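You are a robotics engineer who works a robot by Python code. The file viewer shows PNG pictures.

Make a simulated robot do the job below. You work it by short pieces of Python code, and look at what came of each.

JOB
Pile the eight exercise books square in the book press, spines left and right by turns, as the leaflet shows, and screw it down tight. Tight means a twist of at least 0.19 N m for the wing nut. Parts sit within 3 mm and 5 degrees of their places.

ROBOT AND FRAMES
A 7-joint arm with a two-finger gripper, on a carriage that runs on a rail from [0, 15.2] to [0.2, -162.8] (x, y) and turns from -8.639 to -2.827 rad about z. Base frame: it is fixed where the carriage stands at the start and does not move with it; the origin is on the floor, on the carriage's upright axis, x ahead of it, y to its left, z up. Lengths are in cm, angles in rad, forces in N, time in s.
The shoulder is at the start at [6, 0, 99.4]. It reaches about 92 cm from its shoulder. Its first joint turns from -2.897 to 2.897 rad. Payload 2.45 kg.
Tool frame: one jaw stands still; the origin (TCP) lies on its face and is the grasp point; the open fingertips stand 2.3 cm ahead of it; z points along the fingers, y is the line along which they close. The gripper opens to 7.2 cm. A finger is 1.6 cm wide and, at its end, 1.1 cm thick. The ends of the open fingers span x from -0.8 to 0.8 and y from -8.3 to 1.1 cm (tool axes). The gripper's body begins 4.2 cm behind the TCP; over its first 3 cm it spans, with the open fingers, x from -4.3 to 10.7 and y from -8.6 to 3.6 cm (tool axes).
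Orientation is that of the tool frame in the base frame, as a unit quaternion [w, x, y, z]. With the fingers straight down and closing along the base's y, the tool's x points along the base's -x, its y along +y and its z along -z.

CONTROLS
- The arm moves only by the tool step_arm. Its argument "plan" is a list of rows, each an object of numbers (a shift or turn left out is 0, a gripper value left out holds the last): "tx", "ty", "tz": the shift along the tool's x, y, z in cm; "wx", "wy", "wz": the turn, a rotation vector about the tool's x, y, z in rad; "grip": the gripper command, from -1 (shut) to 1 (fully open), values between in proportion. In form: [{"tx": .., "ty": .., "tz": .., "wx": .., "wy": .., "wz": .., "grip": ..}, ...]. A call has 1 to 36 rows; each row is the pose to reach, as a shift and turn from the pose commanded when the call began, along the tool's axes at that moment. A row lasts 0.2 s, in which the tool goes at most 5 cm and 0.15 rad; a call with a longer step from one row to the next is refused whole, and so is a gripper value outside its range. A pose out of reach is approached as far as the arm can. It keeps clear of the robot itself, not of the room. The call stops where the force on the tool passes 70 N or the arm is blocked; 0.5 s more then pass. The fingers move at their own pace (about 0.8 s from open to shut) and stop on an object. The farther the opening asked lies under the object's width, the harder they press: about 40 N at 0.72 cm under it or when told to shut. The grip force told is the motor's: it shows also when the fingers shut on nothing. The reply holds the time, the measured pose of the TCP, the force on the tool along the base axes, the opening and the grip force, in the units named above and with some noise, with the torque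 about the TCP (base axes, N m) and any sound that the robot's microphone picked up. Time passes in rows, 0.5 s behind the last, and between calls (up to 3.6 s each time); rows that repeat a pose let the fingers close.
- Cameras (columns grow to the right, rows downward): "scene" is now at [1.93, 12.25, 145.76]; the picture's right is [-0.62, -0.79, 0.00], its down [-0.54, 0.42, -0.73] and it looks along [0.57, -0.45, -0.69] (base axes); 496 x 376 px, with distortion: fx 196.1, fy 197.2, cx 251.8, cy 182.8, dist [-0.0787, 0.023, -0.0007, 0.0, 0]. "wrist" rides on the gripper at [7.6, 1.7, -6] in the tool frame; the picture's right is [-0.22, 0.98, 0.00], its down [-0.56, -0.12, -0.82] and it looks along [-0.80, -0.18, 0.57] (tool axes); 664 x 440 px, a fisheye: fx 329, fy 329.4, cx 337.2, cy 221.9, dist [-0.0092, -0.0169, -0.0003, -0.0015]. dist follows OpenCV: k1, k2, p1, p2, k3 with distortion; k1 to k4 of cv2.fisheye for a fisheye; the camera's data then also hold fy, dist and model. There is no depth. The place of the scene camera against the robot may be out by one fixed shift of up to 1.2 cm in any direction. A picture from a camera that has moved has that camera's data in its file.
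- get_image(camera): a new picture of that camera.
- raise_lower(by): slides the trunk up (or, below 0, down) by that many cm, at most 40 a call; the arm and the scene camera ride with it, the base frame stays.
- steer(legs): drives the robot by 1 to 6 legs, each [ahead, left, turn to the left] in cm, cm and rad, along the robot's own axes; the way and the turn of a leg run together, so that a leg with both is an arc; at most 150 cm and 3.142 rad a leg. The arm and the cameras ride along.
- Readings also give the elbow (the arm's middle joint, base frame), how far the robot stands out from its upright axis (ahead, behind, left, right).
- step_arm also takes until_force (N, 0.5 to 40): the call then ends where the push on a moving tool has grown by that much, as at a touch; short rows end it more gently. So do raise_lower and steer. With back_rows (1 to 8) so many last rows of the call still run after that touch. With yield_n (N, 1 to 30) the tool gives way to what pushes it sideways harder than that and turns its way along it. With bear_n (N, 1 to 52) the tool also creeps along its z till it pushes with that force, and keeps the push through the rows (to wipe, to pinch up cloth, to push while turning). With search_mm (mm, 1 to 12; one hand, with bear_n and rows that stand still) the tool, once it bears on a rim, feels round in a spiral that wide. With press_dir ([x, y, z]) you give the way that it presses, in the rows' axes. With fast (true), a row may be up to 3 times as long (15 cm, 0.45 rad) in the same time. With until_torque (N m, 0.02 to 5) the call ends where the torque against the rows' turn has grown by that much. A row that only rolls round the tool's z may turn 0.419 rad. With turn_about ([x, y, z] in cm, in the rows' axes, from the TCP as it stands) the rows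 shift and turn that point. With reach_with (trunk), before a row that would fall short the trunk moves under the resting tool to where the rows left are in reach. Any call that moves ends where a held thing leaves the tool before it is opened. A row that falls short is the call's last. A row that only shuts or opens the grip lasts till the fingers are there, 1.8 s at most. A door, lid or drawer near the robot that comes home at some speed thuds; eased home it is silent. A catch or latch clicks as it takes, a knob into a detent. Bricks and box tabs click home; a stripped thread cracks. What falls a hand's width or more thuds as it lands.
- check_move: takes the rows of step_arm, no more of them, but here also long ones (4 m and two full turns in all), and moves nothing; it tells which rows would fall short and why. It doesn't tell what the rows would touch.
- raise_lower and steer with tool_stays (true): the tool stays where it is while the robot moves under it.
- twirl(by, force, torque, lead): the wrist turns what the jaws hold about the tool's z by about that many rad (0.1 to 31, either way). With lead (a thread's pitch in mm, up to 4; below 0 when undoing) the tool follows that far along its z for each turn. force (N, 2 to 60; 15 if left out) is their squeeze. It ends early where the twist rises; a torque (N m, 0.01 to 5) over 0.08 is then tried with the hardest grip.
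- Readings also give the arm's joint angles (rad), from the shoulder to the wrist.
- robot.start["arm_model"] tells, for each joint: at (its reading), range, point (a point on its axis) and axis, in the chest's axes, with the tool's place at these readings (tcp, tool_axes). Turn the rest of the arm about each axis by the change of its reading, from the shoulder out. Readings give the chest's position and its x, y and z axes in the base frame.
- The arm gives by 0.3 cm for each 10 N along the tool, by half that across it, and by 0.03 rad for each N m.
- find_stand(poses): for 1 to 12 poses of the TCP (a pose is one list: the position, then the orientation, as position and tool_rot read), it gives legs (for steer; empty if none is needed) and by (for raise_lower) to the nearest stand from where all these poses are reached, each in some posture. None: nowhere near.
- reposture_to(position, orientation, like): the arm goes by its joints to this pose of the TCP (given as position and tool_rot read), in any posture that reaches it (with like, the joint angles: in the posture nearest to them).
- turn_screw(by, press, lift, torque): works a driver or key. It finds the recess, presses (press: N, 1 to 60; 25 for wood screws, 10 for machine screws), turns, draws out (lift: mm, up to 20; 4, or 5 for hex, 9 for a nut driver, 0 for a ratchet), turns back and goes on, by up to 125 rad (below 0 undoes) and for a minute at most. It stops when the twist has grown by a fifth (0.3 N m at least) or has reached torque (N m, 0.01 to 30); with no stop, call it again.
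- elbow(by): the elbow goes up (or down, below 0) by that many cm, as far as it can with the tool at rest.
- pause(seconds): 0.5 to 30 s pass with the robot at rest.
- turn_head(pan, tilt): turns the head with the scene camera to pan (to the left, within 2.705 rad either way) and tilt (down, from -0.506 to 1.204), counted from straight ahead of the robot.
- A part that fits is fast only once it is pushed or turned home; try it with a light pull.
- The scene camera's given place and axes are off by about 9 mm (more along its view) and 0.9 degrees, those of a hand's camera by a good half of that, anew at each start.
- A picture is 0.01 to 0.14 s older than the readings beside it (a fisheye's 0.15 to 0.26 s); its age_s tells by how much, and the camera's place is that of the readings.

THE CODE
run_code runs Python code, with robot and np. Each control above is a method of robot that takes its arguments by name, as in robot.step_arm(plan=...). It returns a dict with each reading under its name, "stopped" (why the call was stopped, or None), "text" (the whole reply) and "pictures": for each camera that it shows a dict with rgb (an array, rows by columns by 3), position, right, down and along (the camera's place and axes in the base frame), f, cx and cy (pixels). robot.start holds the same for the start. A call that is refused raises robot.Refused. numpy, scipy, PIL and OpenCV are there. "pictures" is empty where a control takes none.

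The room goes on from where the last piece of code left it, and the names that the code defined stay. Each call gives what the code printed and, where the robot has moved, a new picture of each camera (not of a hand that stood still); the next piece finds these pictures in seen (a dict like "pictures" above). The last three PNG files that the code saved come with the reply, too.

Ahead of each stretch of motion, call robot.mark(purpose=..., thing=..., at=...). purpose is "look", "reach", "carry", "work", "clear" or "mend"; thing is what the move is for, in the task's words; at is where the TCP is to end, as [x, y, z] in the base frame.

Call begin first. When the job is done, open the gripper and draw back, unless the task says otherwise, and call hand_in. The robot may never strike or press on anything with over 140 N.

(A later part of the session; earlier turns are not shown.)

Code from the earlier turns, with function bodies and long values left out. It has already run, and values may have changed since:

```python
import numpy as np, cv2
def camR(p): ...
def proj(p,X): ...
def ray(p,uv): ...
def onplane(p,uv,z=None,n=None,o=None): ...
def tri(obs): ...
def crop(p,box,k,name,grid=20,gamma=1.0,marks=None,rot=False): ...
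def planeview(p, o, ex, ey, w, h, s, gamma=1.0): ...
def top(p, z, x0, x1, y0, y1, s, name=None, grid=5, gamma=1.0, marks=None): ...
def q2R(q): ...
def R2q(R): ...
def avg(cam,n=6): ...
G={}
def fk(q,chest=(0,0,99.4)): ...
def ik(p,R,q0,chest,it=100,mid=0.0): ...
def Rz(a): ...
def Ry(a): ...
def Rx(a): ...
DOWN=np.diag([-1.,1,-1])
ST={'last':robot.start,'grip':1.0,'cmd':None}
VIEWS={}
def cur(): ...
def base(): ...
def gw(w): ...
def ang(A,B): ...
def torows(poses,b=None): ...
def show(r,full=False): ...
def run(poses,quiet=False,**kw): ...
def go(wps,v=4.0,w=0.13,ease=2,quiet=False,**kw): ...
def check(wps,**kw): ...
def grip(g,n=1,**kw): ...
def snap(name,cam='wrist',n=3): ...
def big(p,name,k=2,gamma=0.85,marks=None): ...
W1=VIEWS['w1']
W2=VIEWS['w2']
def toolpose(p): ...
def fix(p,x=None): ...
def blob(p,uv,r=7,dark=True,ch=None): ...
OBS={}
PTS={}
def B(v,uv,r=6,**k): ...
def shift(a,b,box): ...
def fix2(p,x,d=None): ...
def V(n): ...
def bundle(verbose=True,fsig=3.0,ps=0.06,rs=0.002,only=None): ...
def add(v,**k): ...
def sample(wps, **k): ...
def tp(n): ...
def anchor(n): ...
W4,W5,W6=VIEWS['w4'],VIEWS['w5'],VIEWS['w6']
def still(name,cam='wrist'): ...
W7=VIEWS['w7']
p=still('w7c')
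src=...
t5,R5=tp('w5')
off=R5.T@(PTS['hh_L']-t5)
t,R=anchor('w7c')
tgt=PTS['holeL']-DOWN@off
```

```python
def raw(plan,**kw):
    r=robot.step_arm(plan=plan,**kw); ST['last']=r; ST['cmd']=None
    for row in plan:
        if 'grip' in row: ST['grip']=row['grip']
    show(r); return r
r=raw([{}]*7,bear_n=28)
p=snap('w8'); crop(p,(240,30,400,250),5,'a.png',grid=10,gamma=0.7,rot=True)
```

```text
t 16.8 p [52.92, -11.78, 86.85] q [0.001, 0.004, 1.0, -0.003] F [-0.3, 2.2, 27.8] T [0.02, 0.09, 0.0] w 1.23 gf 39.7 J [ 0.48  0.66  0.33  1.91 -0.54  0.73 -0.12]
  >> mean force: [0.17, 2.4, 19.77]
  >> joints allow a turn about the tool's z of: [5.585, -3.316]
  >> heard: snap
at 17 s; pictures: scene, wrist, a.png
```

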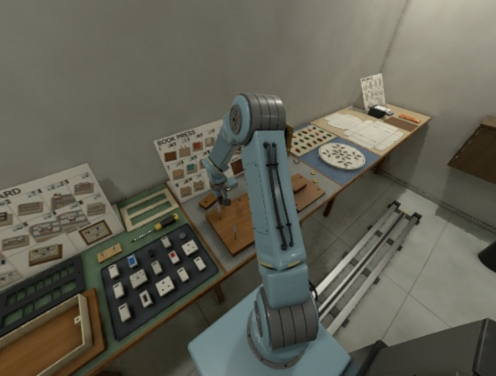

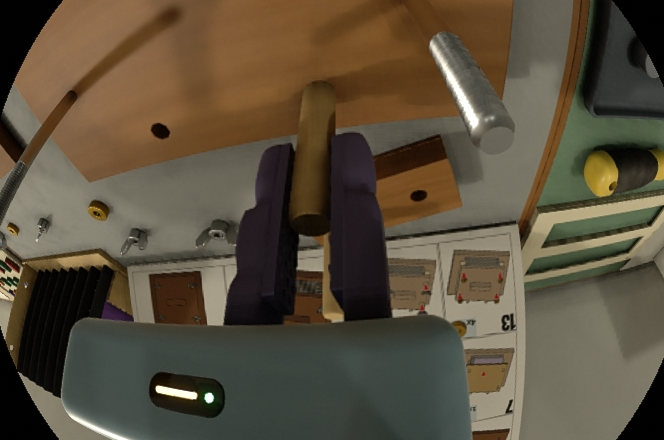

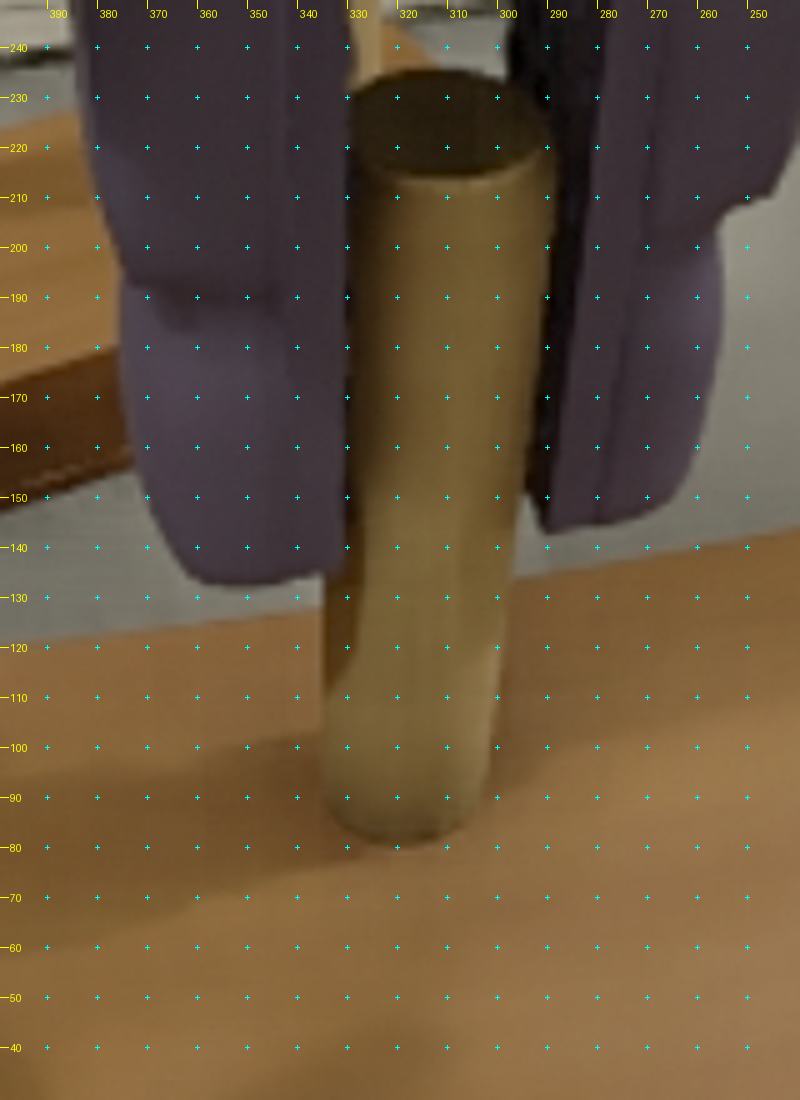

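```python
r=raw([{'tz':-0.4},{'tz':-0.8},{'tz':-1.0}])
```

```text
t 17.5 p [52.93, -11.81, 86.86] q [0.001, 0.004, 1.0, -0.002] F [1.9, 3.5, 4.7] T [0.13, -0.12, 0.02] w 1.23 gf 39.9 J [ 0.49  0.66  0.33  1.91 -0.53  0.73 -0.12]
  >> joints allow a turn about the tool's z of: [5.585, -3.316]
at 18 s; pictures: scene, wrist
```

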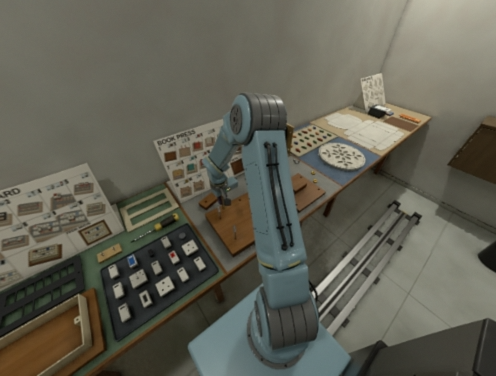

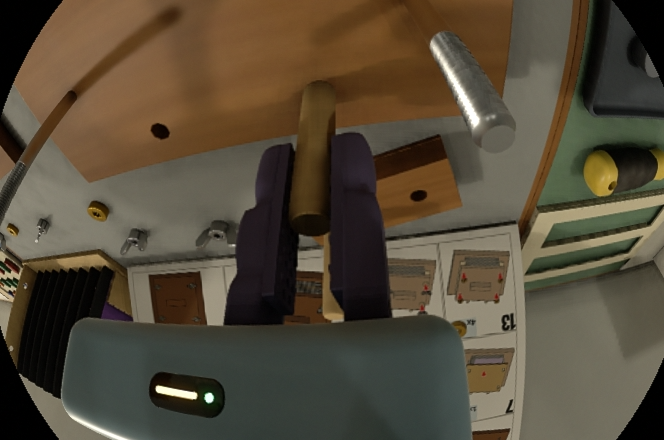

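```python
r=raw([{'tz':-0.33},{'tz':-0.33}])
```

```text
t 18.0 p [52.93, -11.82, 86.87] q [0.001, 0.003, 1.0, 0.0] F [2.4, 2.2, -5.8] T [0.14, -0.16, 0.0] w 1.23 gf 39.7 J [ 0.49  0.66  0.33  1.91 -0.53  0.73 -0.12]
  >> joints allow a turn about the tool's z of: [5.585, -3.316]
at 18 s; pictures: scene, wrist
```

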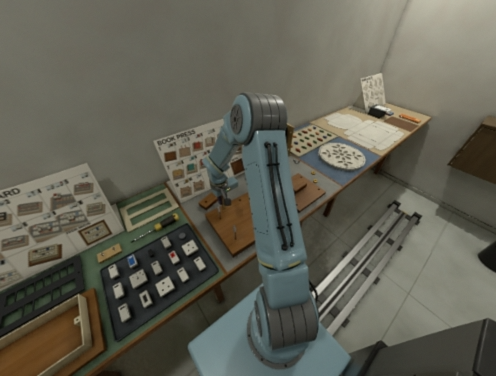

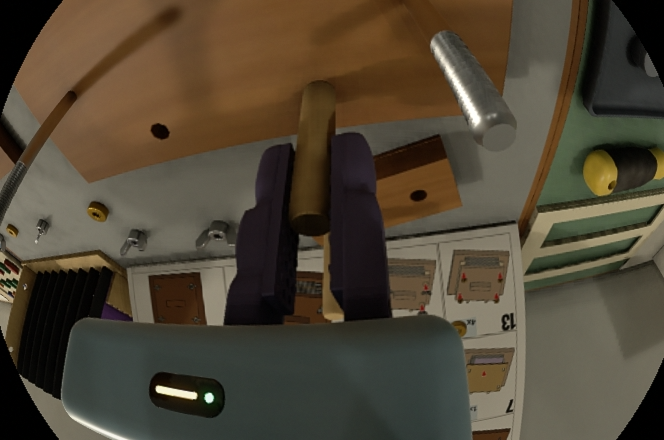

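```python
robot.mark(purpose='clear',thing='left stop peg',at=[53,-11.6,91])
r=raw([{'grip':gw(3.0)}])
b=cur()[0]; pg=PTS['pegR']
robot.mark(purpose='reach',thing='right stop peg',at=[pg[0],pg[1]+0.78,86.2])
r=go([(b+[0,0.25,0.6],DOWN,None,1.0),(b+[0,0.25,4.8],DOWN),((pg[0]-0.02,pg[1]+0.85,91.2),DOWN)],v=3)
p=still('w9'); crop(p,(220,10,420,200),5,'a.png',grid=10,gamma=0.7,rot=True,marks=proj(V('w9'),list(PTS.values())))
```

```text
t 19.0 p [52.93, -11.79, 86.87] q [0.001, 0.003, 1.0, 0.001] F [0.1, 0.9, 0.1] T [0.06, 0.0, 0.01] w 3.04 gf 0.1 J [ 0.49  0.66  0.33  1.91 -0.53  0.73 -0.13]
  >> mean force: [0.35, 0.66, -0.25]
  >> joints allow a turn about the tool's z of: [5.585, -3.316]
t 20.9 p [63.65, -13.51, 91.61] q [-0.003, -0.002, 1.0, -0.002] F [0.3, 0.4, -0.3] T [0.02, 0.01, 0.0] w 3.04 gf 0.1 J [ 0.42  0.79  0.33  1.44 -0.59  1.13 -0.33]
  >> joints allow a turn about the tool's z of: [5.236, -2.967]
at 21 s; pictures: scene, wrist, a.png
```

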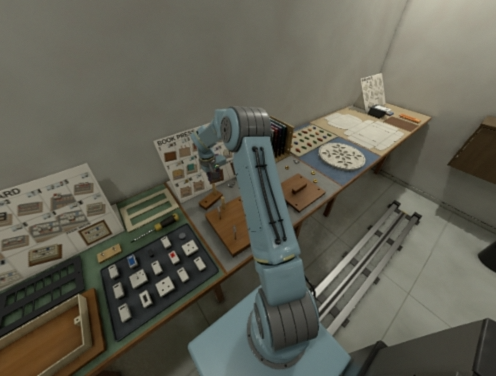

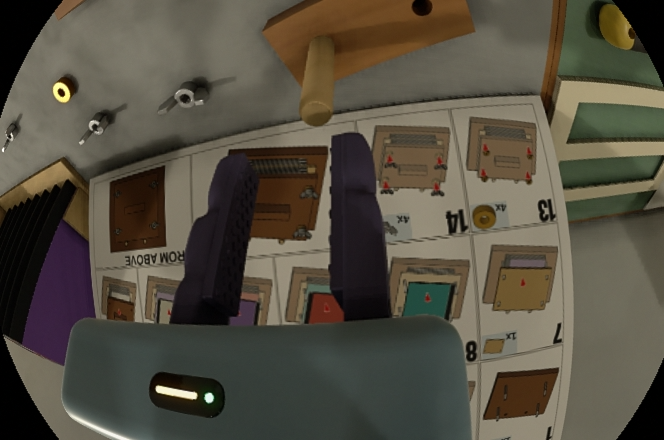

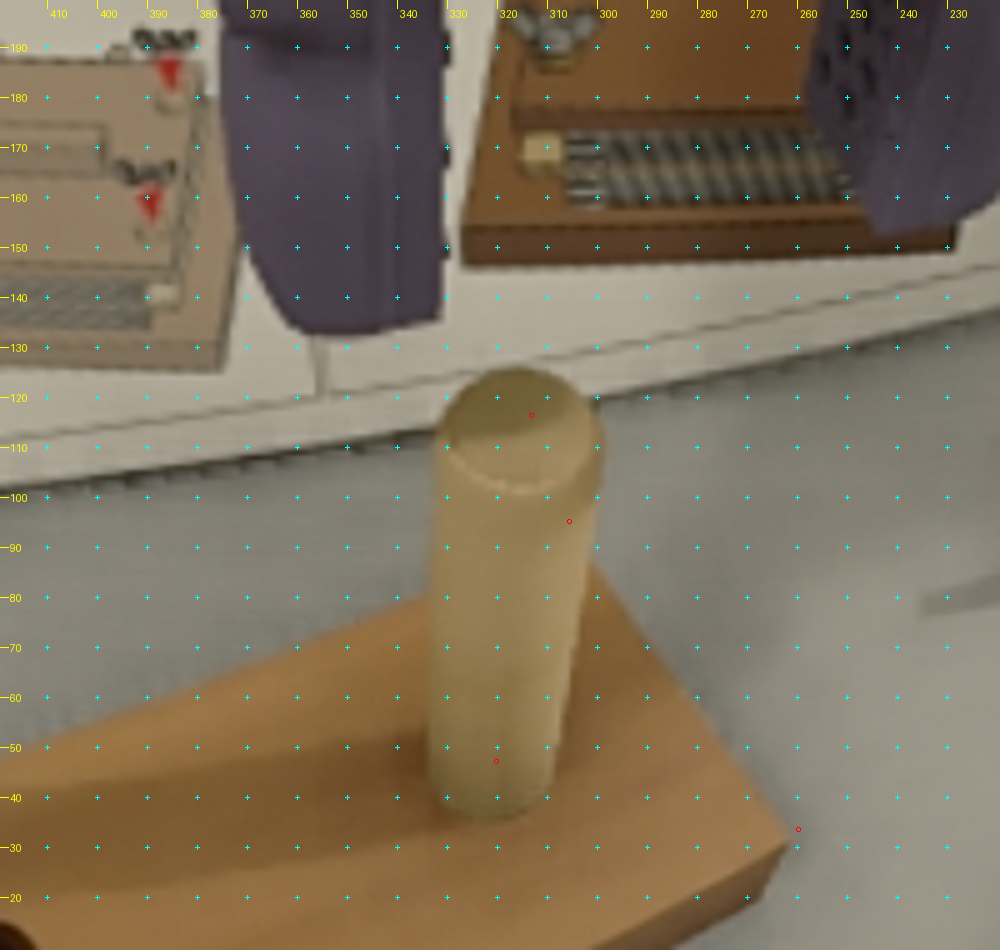

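```python
add('w9',pegR=(315.3,113.5),blk_FR=(261.3,31.5),hh_L=B('w9',(421.5,6.5),13),w1=B('w9',(62.3,90.7),6))
bundle(only=['peg','hh','w1'],rs=0.003)
t,R=anchor('w9'); pg=onplane(V('w9'),(315.3,113.5),86.8); print(t,pg)
r=go([((pg[0],pg[1]+0.80,90.0),DOWN),((pg[0],pg[1]+0.77,86.3),DOWN,None,2.0)],v=2.0)
r=grip(-1)
p=snap('w10'); crop(p,(220,10,420,260),4,'a.png',grid=10,gamma=0.7,rot=True)
b=base()[0]; h=PTS['holeR']-DOWN@off
robot.mark(purpose='carry',thing='right stop peg',at=h.tolist())
r=go([(b+[0,0,2.5],DOWN,None,1.0),(b+[0,0,4.2],DOWN,None,1.5),(h+[1.5,0.8,3.4],DOWN),(h+[0,0,2.6],DOWN,None,1.5)],v=3)
p=still('w11'); crop(p,(240,10,400,170),7,'b.png',grid=10,gamma=0.7,rot=True,marks=proj(V('w11'),[PTS['holeR']]))
```

```text
HE [-0.013 -0.073  0.041] [ 0.213 -0.537  0.2  ] sd [0.132 0.103 0.145] [0.176 0.121 0.141]
scene [-0.477  0.018  2.698] [-0.369 -0.229  1.129]
fing [[-0.1, -0.4], [-0.9, -0.4], [0.7, 1.3]]
   s0 [-0.    0.    0.01] [-0.9  0.2  0.5] rms 0.92 6
   w0 [ 0.01  0.03 -0.  ] [ 0.7 -2.3 -0.3] rms 0.26 31
   w1 [-0.06 -0.12  0.13] [-0.3  2.8  0.4] rms 0.23 35
   w2 [-0.    0.09  0.04] [-0.1  1.1 -0.2] rms 0.25 24
   w3 [-0.07  0.01  0.02] [-0.9  0.6 -1.5] rms 0.23 11
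   w5 [ 0.02  0.   -0.07] [ 2.  -0.2  4.3] rms 0.15 6
   w6 [ 0.09  0.06 -0.25] [-0.1  0.2  0.5] rms 0.17 2
   w7c [0.   0.01 0.  ] [-0.2 -1.8 -0.9] rms 0.19 17
   w9 [ 0.03 -0.05  0.04] [-0.5 -1.2  0. ] rms 0.13 4
pegL        [61.94 -8.51 86.82] [0.15 0.11 0.16] {'w1': [0.1, 0.7]}
pegR        [ 63.48 -14.33  86.78] [0.14 0.11 0.15] {}
pegLb       [61.78 -8.49 80.21] [0.17 0.12 0.2 ] {'w1': [-0.8, -0.0]}
pegRb       [ 63.43 -14.32  80.14] [0.17 0.12 0.19] {}
w1          [ 59.72 -35.81  78.57] [0.16 0.12 0.16] {}
hh_L        [62.   -8.55 79.92] [0.15 0.11 0.17] {}
[ 63.56  -13.523  91.508] [ 63.462 -14.319  86.8  ]
t 22.8 p [63.47, -13.67, 86.33] q [0.0, -0.001, 1.0, 0.002] F [0.0, 0.1, 0.6] T [0.02, 0.04, 0.02] w 3.04 gf 0.1 J [ 0.42  0.86  0.31  1.48 -0.57  0.99 -0.27]
  >> joints allow a turn about the tool's z of: [5.236, -2.967]
t 23.5 p [63.46, -13.67, 86.34] q [0.0, -0.001, 1.0, 0.002] F [0.7, 0.4, 0.3] T [0.01, 0.01, 0.02] w 1.24 gf 40.1 J [ 0.42  0.86  0.31  1.48 -0.57  0.99 -0.27]
  >> mean force: [0.12, 0.05, 0.09]
  >> joints allow a turn about the tool's z of: [5.236, -2.967]
t 26.2 p [52.6, -20.38, 89.62] q [0.0, -0.001, 1.0, 0.002] F [0.9, -0.2, 0.0] T [0.02, -0.02, 0.01] w 1.24 gf 39.8 J [ 0.66  0.65  0.35  1.81 -0.53  0.86 -0.37]
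  >> joints allow a turn about the tool's z of: [5.76, -2.967]
at 27 s; pictures: scene, wrist, a.png, b.png
```

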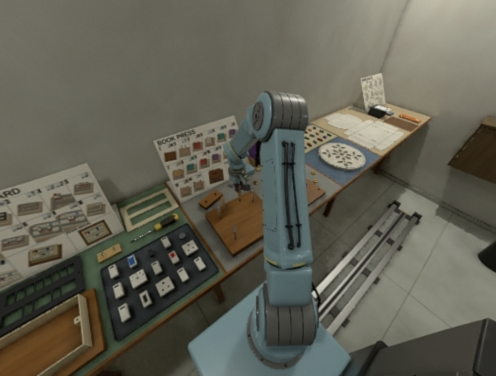

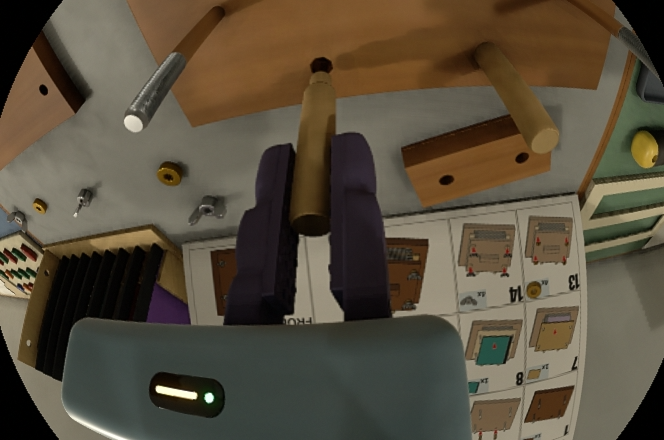

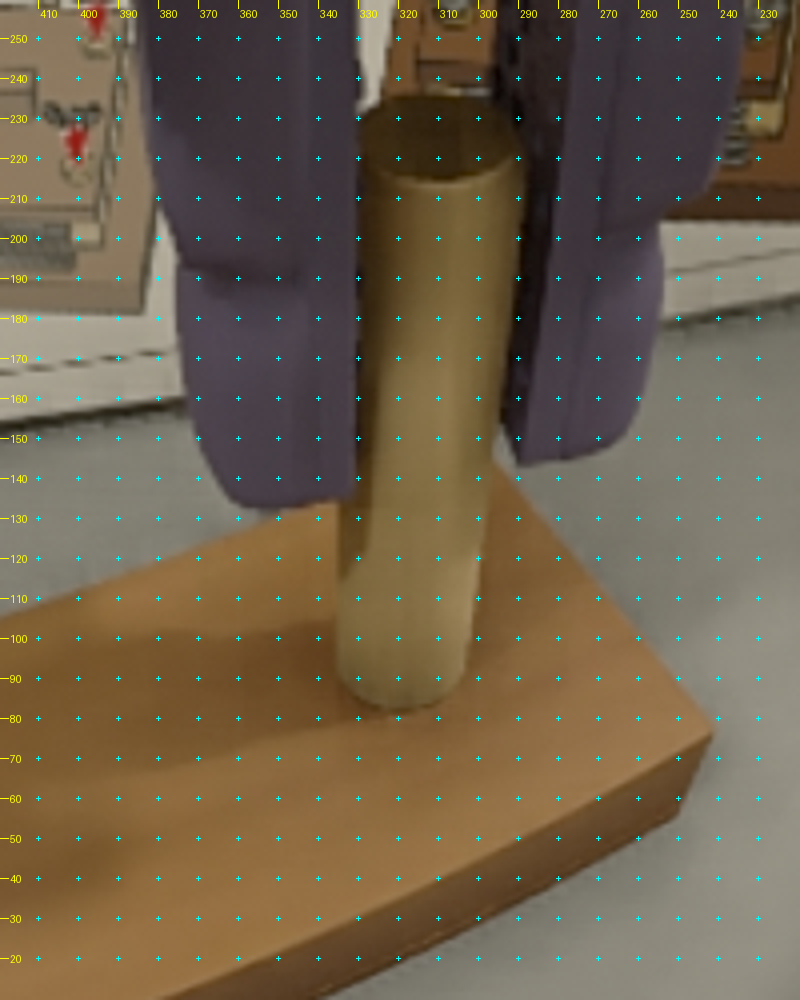

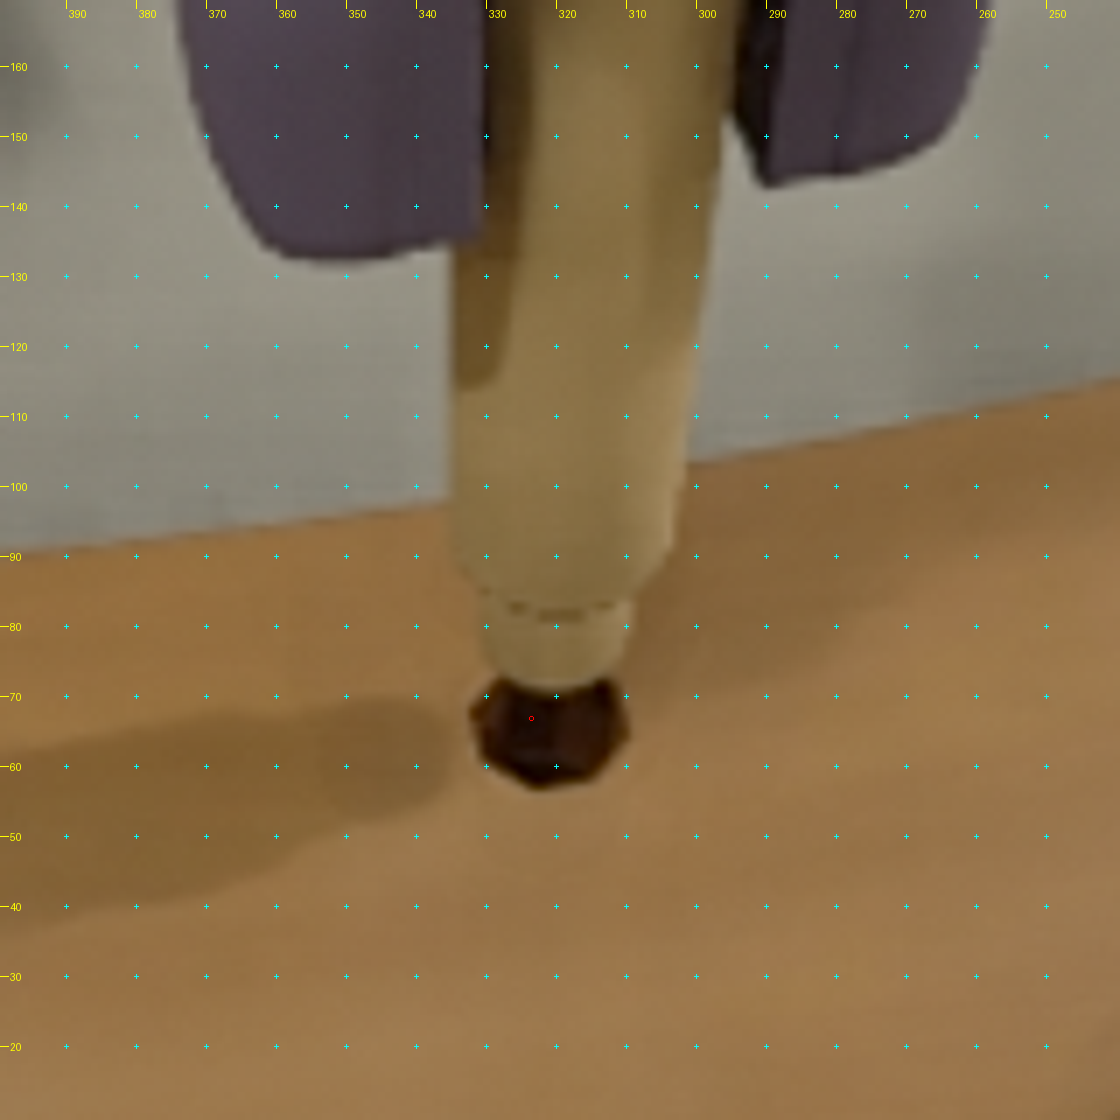

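```python
b=base()[0]
robot.mark(purpose='work',thing='right stop peg',at=[52.6,-20.35,86.9])
r=go([(b+[0,0.05,-0.8],DOWN),(b+[0,0.07,-2.8],DOWN,None,0.3)],v=0.5,until_force=8)
if r['position'][2]<87.9:
    r=raw([{}]*7,bear_n=28)
    if 'snap' in r['text']:
        r=raw([{'tz':-0.5},{'tz':-1.0},{'tz':-1.27},{'tz':-1.27}])
```

```text
t: 28.6
position: [52.78, -20.24, 88.47]
tool_rot: [-0.001, -0.001, 1.0, 0.002]
wrist_force: [-1.6, -0.2, 0.6]
ft_torque: [-0.01, 0.05, 0.02]
gripper_width: 1.24
gripper_force: 40.3
joint angles: [0.646, 0.674, 0.335, 1.813, -0.534, 0.826, -0.353]
elbow: [29.42, -15.96, 128.82]
joints allow a turn about the tool's z of: [5.585, -2.967]
trunk travel left (down, up): [-47.7, 11.3]
robot x, y, heading: [-0.09, 0.08, 0.001]
stands out: [58.4, 22.8, 36.2, 183.8]
chest position: [-0.03, -0.02, 99.34]
chest axes: [[1.0, 0.0, 0.0], [0.0, 1.0, 0.0], [0.0, 0.0, 1.0]]
head pan, tilt: [-0.665, 0.756]
stopped in row 7: the force on the tool changed by as much as was asked; the commanded pose now lies on the row's line, as far along as the tool got
at 29 s; pictures: scene, wrist
```

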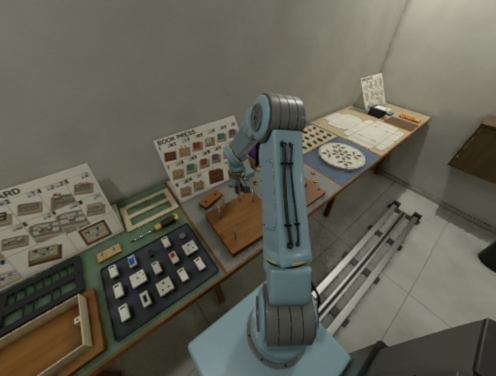

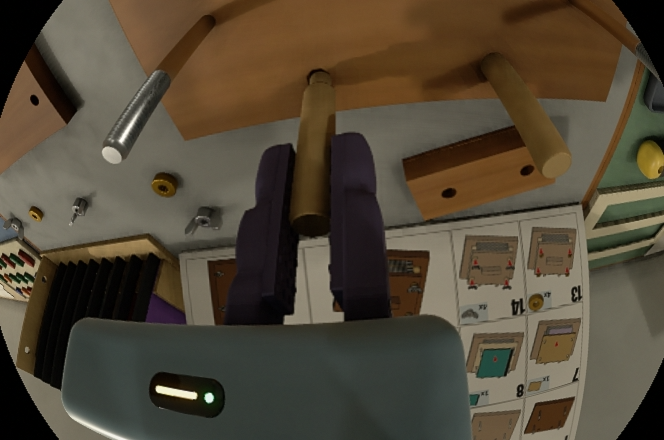

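```python
p=snap('w12'); crop(p,(280,40,360,120),10,'a.png',grid=10,gamma=0.7,rot=True)
r=raw([{'tx':0.15,'ty':-0.1}])
r=raw([{}]*5,bear_n=26,search_mm=3)
```

```text
t 29.1 p [52.45, -20.3, 88.42] q [0.0, -0.001, 1.0, 0.002] F [-0.3, 0.1, 0.0] T [-0.01, -0.02, 0.0] w 1.24 gf 39.8 J [ 0.65  0.67  0.34  1.82 -0.53  0.82 -0.35]
  >> joints allow a turn about the tool's z of: [5.76, -2.967]
t: 39.5
position: [52.77, -20.26, 87.1]
tool_rot: [0.0, 0.007, 1.0, 0.002]
wrist_force: [-1.4, 2.2, 4.7]
mean force: [-0.48, 0.29, 7.93]
ft_torque: [0.02, 0.1, 0.05]
gripper_width: 1.24
gripper_force: 39.7
joint angles: [0.632, 0.698, 0.314, 1.813, -0.522, 0.791, -0.328]
elbow: [29.76, -16.01, 128.07]
joints allow a turn about the tool's z of: [5.585, -2.967]
the tool went since the first touch: [0.24, -0.02, -0.56]
trunk travel left (down, up): [-47.7, 11.3]
robot x, y, heading: [-0.09, 0.08, 0.001]
stands out: [58.5, 22.8, 36.2, 183.8]
chest position: [-0.06, 0.0, 99.3]
chest axes: [[1.0, 0.0, 0.0003], [0.0, 1.0, -0.0002], [-0.0003, 0.0002, 1.0]]
head pan, tilt: [-0.665, 0.756]
heard: snap
stopped in row 5: it sank and bears again, or is held from two sides; the commanded pose is now the measured one
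at 40 s; pictures: scene, wrist, a.png
```

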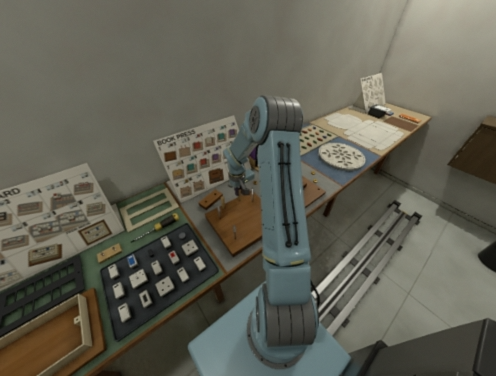

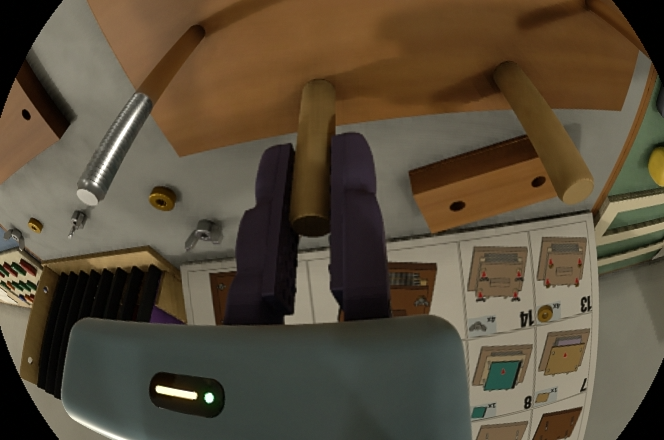

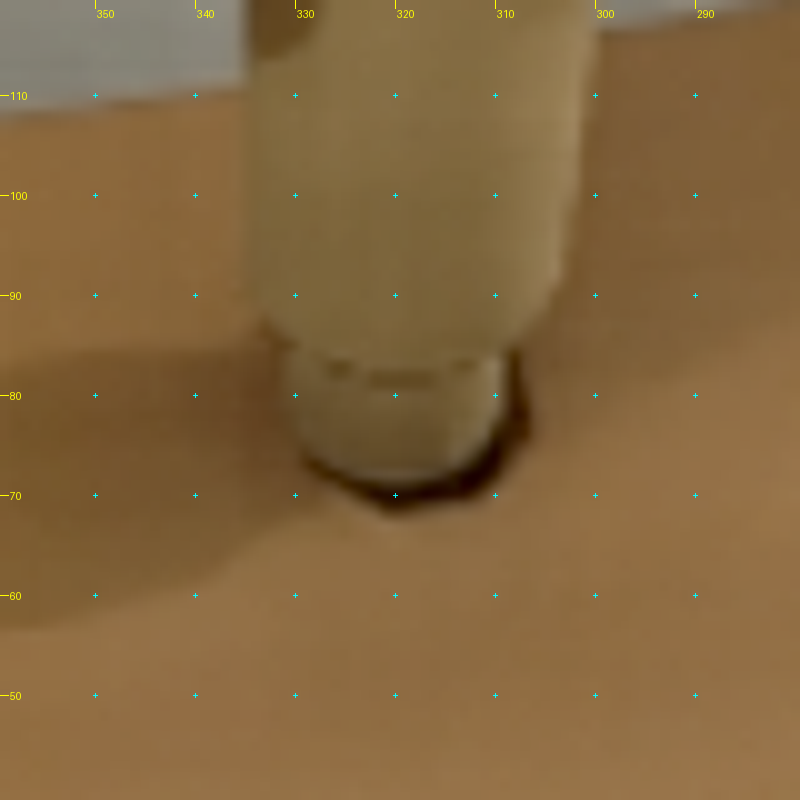

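```python
r=raw([{'tz':-0.28},{'tz':-0.28}])
p=snap('w13')
crop(VIEWS['w11'],(0,210,200,400),7,'a.png',grid=10,gamma=0.55,rot=True)
crop(W2,(10,130,200,320),7,'b.png',grid=10,gamma=0.55,rot=True)
crop(W1,(140,195,310,335),8,'c.png',grid=10,gamma=0.55,rot=True)
```

```text
t 40.0 p [52.78, -20.27, 87.11] q [0.0, 0.007, 1.0, 0.003] F [-1.2, 1.5, -5.2] T [0.12, 0.04, -0.01] w 1.24 gf 39.7 J [ 0.63  0.7   0.31  1.81 -0.52  0.79 -0.33]
  >> joints allow a turn about the tool's z of: [5.585, -3.142]
at 40 s; pictures: scene, wrist, a.png, b.png, c.png
```

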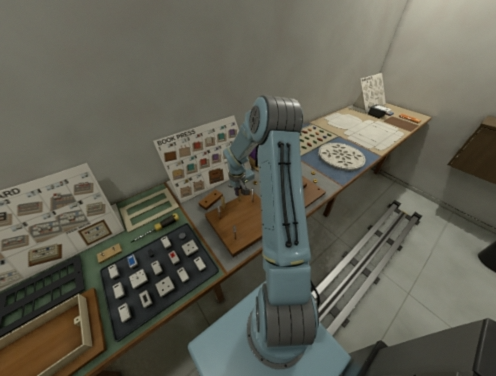

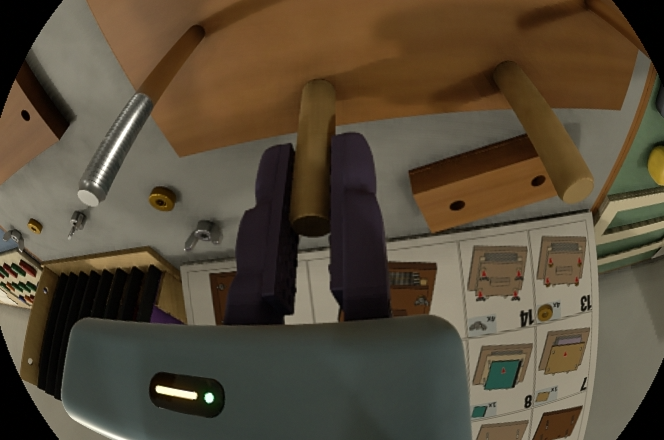

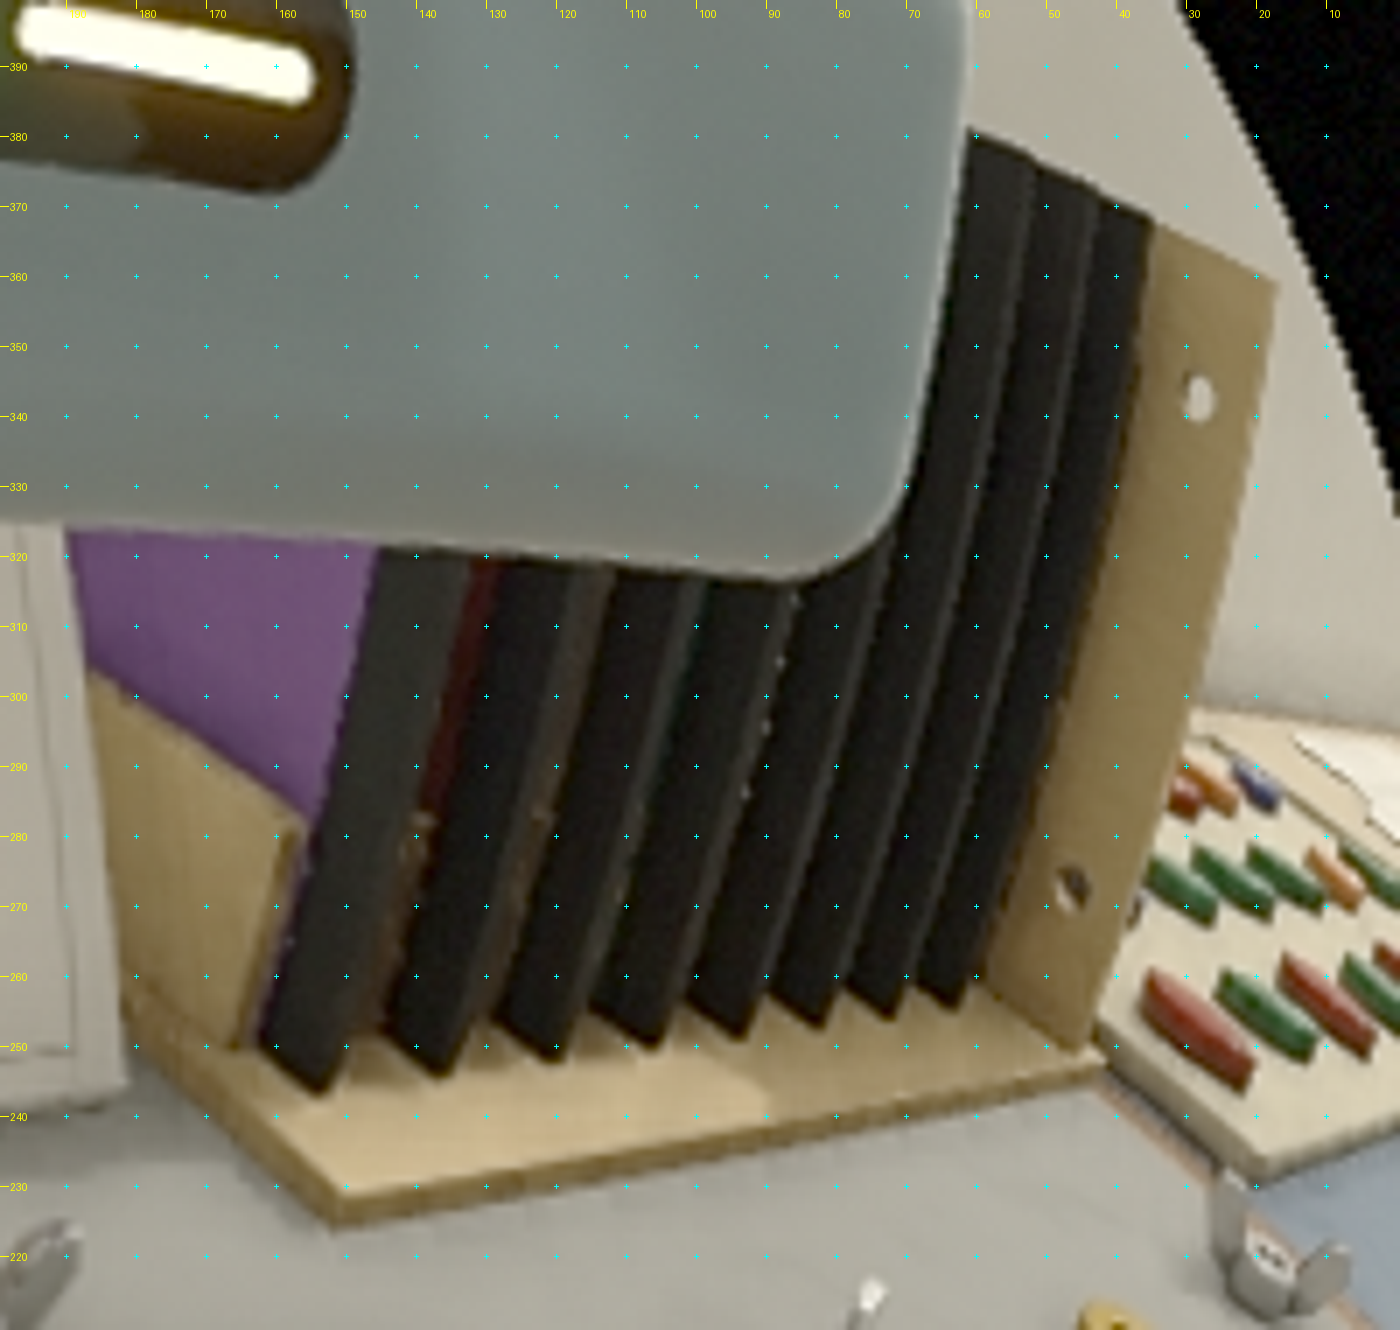

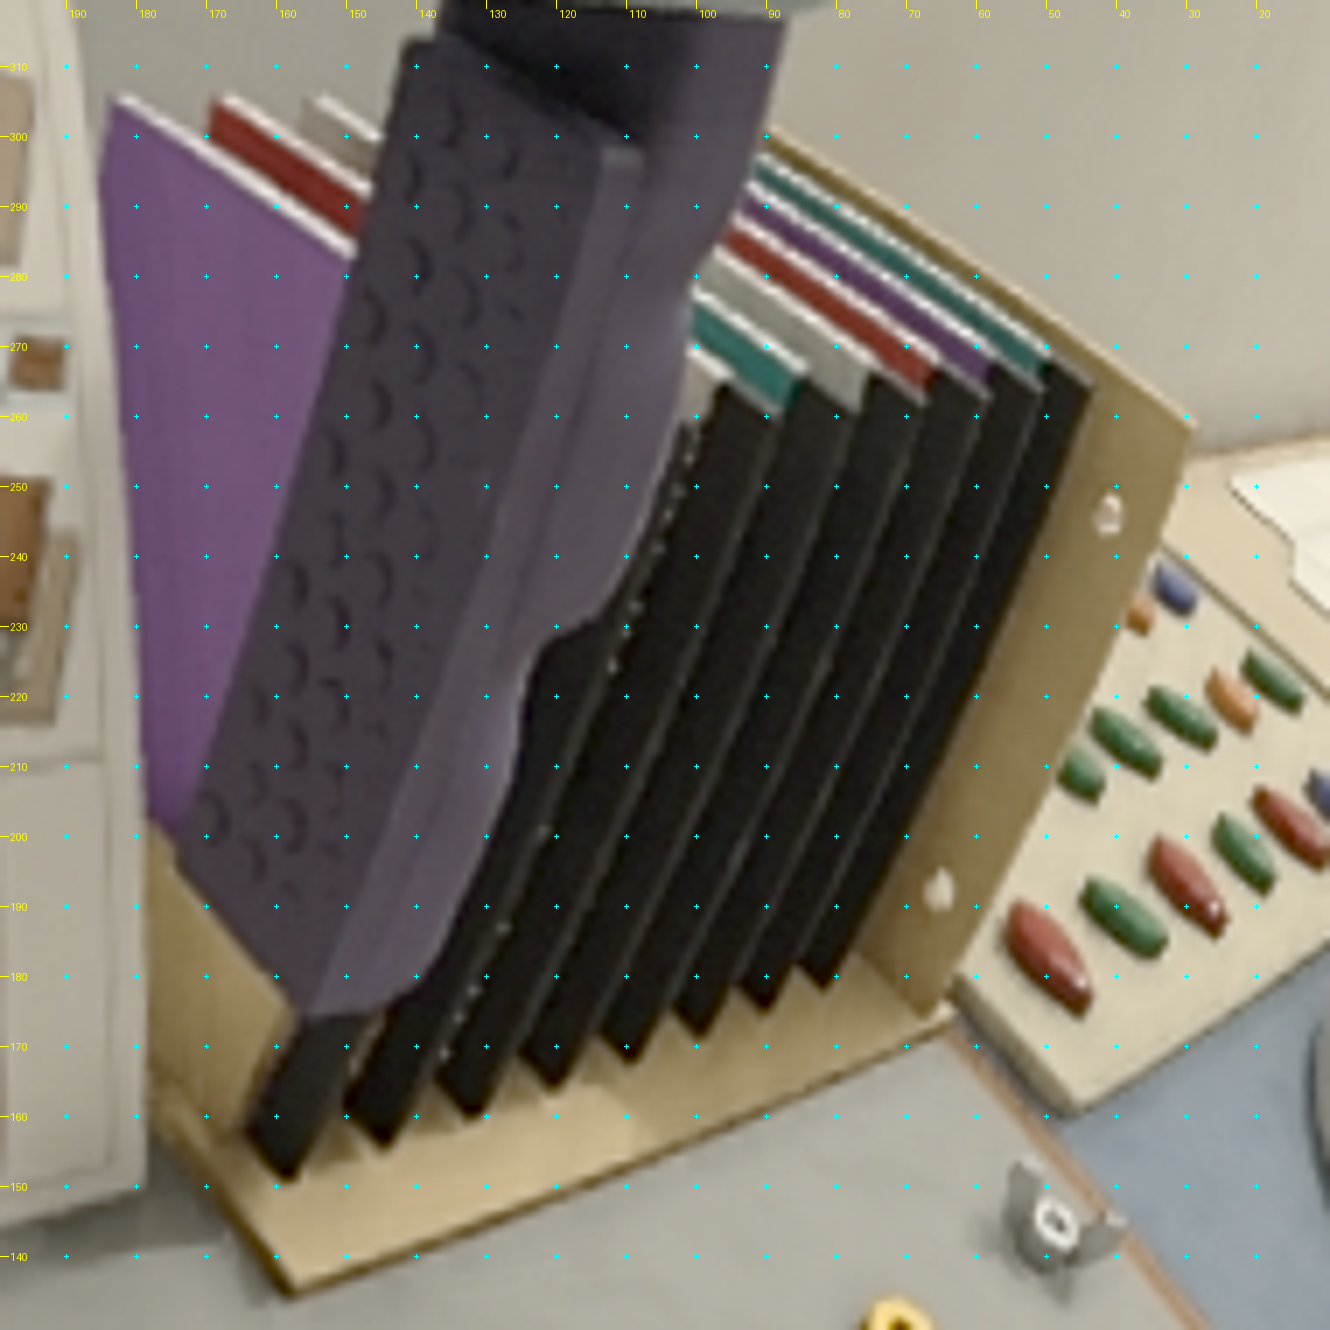

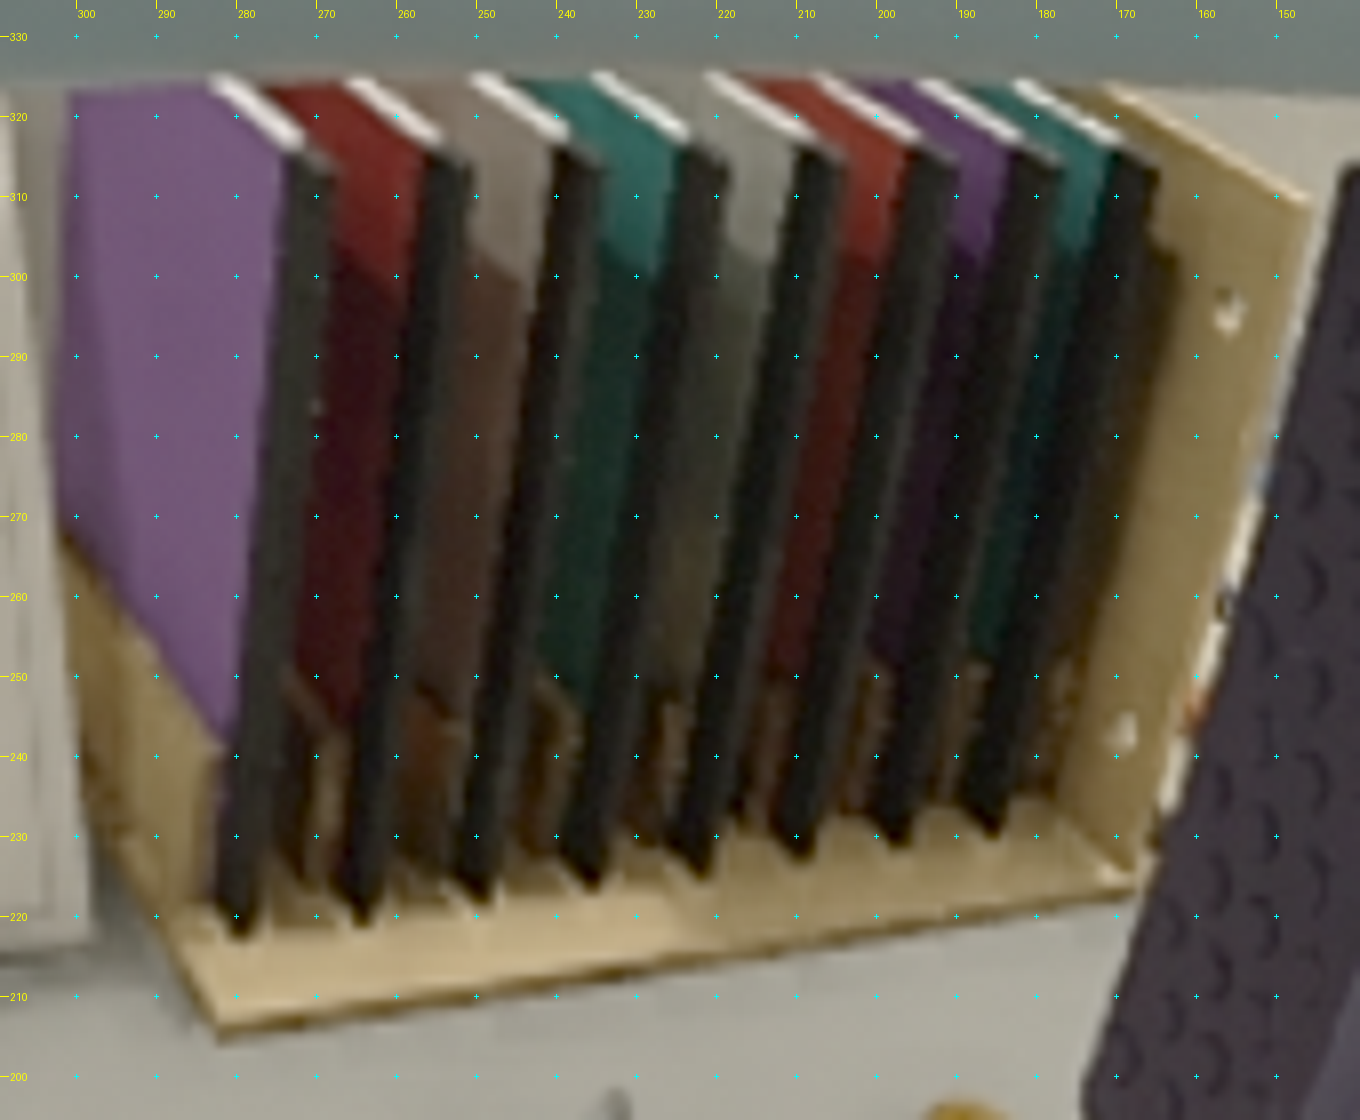

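```python
bw1=[(279.5,217),(264.3,219),(249.3,221.3),(235.5,223.3),(221.7,225),(209,227),(197,228.5),(185.5,230)]
bw2=[(158.3,151),(144.6,155.6),(132,160),(120.2,164),(109.3,167.5),(99.5,171.3),(90.3,175),(82,178)]
bw11=[(153.7,243.2),(136.5,245.7),(120.5,247.8),(106.3,249.7),(94,251),(82.5,252.8),(72.5,254),(63,255.5)]
for i in range(8):
    X,e=tri([(V('w1'),bw1[i]),(V('w2'),bw2[i]),(V('w11'),bw11[i])]); print(i,X,e)
for n,o in {'bd_top':[('w1',(146,309.5)),('w2',(28.8,258.5)),('w11',(17,358.7))],
 'bd_h1':[('w1',(156,295.3)),('w2',(41,246)),('w11',(28.5,342.8))],
 'bd_h2':[('w1',(169,243)),('w2',(65.3,192.3)),('w11',(46.3,272.3))],
 'bd_bot':[('w2',(67,174.5)),('w11',(46,249.3))],
 'b7top':[('w1',(165,312.7)),('w2',(43.5,264.3)),('w11',(34.8,367.8))],
 'div0':[('w1',(282,241)),('w11',(157.5,281))],
 'b0back':[('w2',(184,305)),('s0',(240,127.5))],
 }.items():
    print(n,tri([(V(v),uv) for v,uv in o]))
for uv in [(184,305),(149,282)]: print(onplane(V('w2'),uv,n=np.array([0,1.,0]),o=np.array([0,-44.2,0])))
for uv in [(169.3,304.7)]: print(onplane(V('w2'),uv,n=np.array([0,1.,0]),o=np.array([0,-47.2,0])))
p=V('w9'); o=G['leaf_TL']+[1,0,1]
crop(VIEWS['w9'],(380,110,570,330),6,'a.png',grid=0,gamma=0.8,rot=True)
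crop(VIEWS['w9'],(90,130,340,330),6,'b.png',grid=0,gamma=0.8,rot=True)
```

```text
0 [ 68.384 -44.336  78.884] [array([-0.2,  0. ]), array([-0.3, -0.3]), array([0.7, 0.3])]
1 [ 68.441 -47.349  78.856] [array([-0.1,  0.2]), array([-0.2, -0.3]), array([0.5, 0.1])]
2 [ 68.511 -50.445  78.825] [array([-0., -0.]), array([-0.5, -0.1]), array([0.7, 0.2])]
3 [ 68.435 -53.347  78.902] [array([-0., -0.]), array([-0.4, -0.1]), array([0.6, 0.2])]
4 [ 68.487 -56.462  78.789] [array([ 0.1, -0.2]), array([-0.3,  0.1]), array([0.3, 0. ])]
5 [ 68.471 -59.41   78.85 ] [array([ 0.1, -0.2]), array([-0.5,  0.2]), array([ 0.5, -0. ])]
6 [ 68.491 -62.412  78.825] [array([ 0.1, -0. ]), array([-0.4,  0. ]), array([ 0.4, -0. ])]
7 [ 68.389 -65.273  78.896] [array([0.2, 0.1]), array([-0.6,  0.2]), array([ 0.5, -0.3])]
bd_top (array([ 66.274, -68.472,  96.992]), [array([-0. , -0.4]), array([-0.5,  0. ]), array([0.7, 0.5])])
bd_h1 (array([ 67.666, -68.01 ,  93.692]), [array([0. , 0.4]), array([-0.1, -0.2]), array([ 0.1, -0.2])])
bd_h2 (array([ 67.837, -68.364,  82.007]), [array([0.1, 0. ]), array([-0.4,  0.1]), array([ 0.3, -0.2])])
bd_bot (array([ 66.228, -68.225,  78.959]), [array([-0.1, -0. ]), array([0.1, 0. ])])
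b7top (array([ 68.351, -65.369,  96.893]), [array([-0.1,  0.5]), array([-0.2, -0.6]), array([0.4, 0. ])])
div0 (array([ 70.408, -44.214,  82.628]), [array([-0.1, -0.5]), array([0.2, 0.7])])
b0back (array([ 84.395, -44.403,  96.639]), [array([1.4, 1.2]), array([0.4, 0.2])])
[ 83.762 -44.2    96.698]
[ 75.28  -44.2    96.846]
[ 83.672 -47.2    96.695]
at 40 s; pictures: a.png, b.png
```

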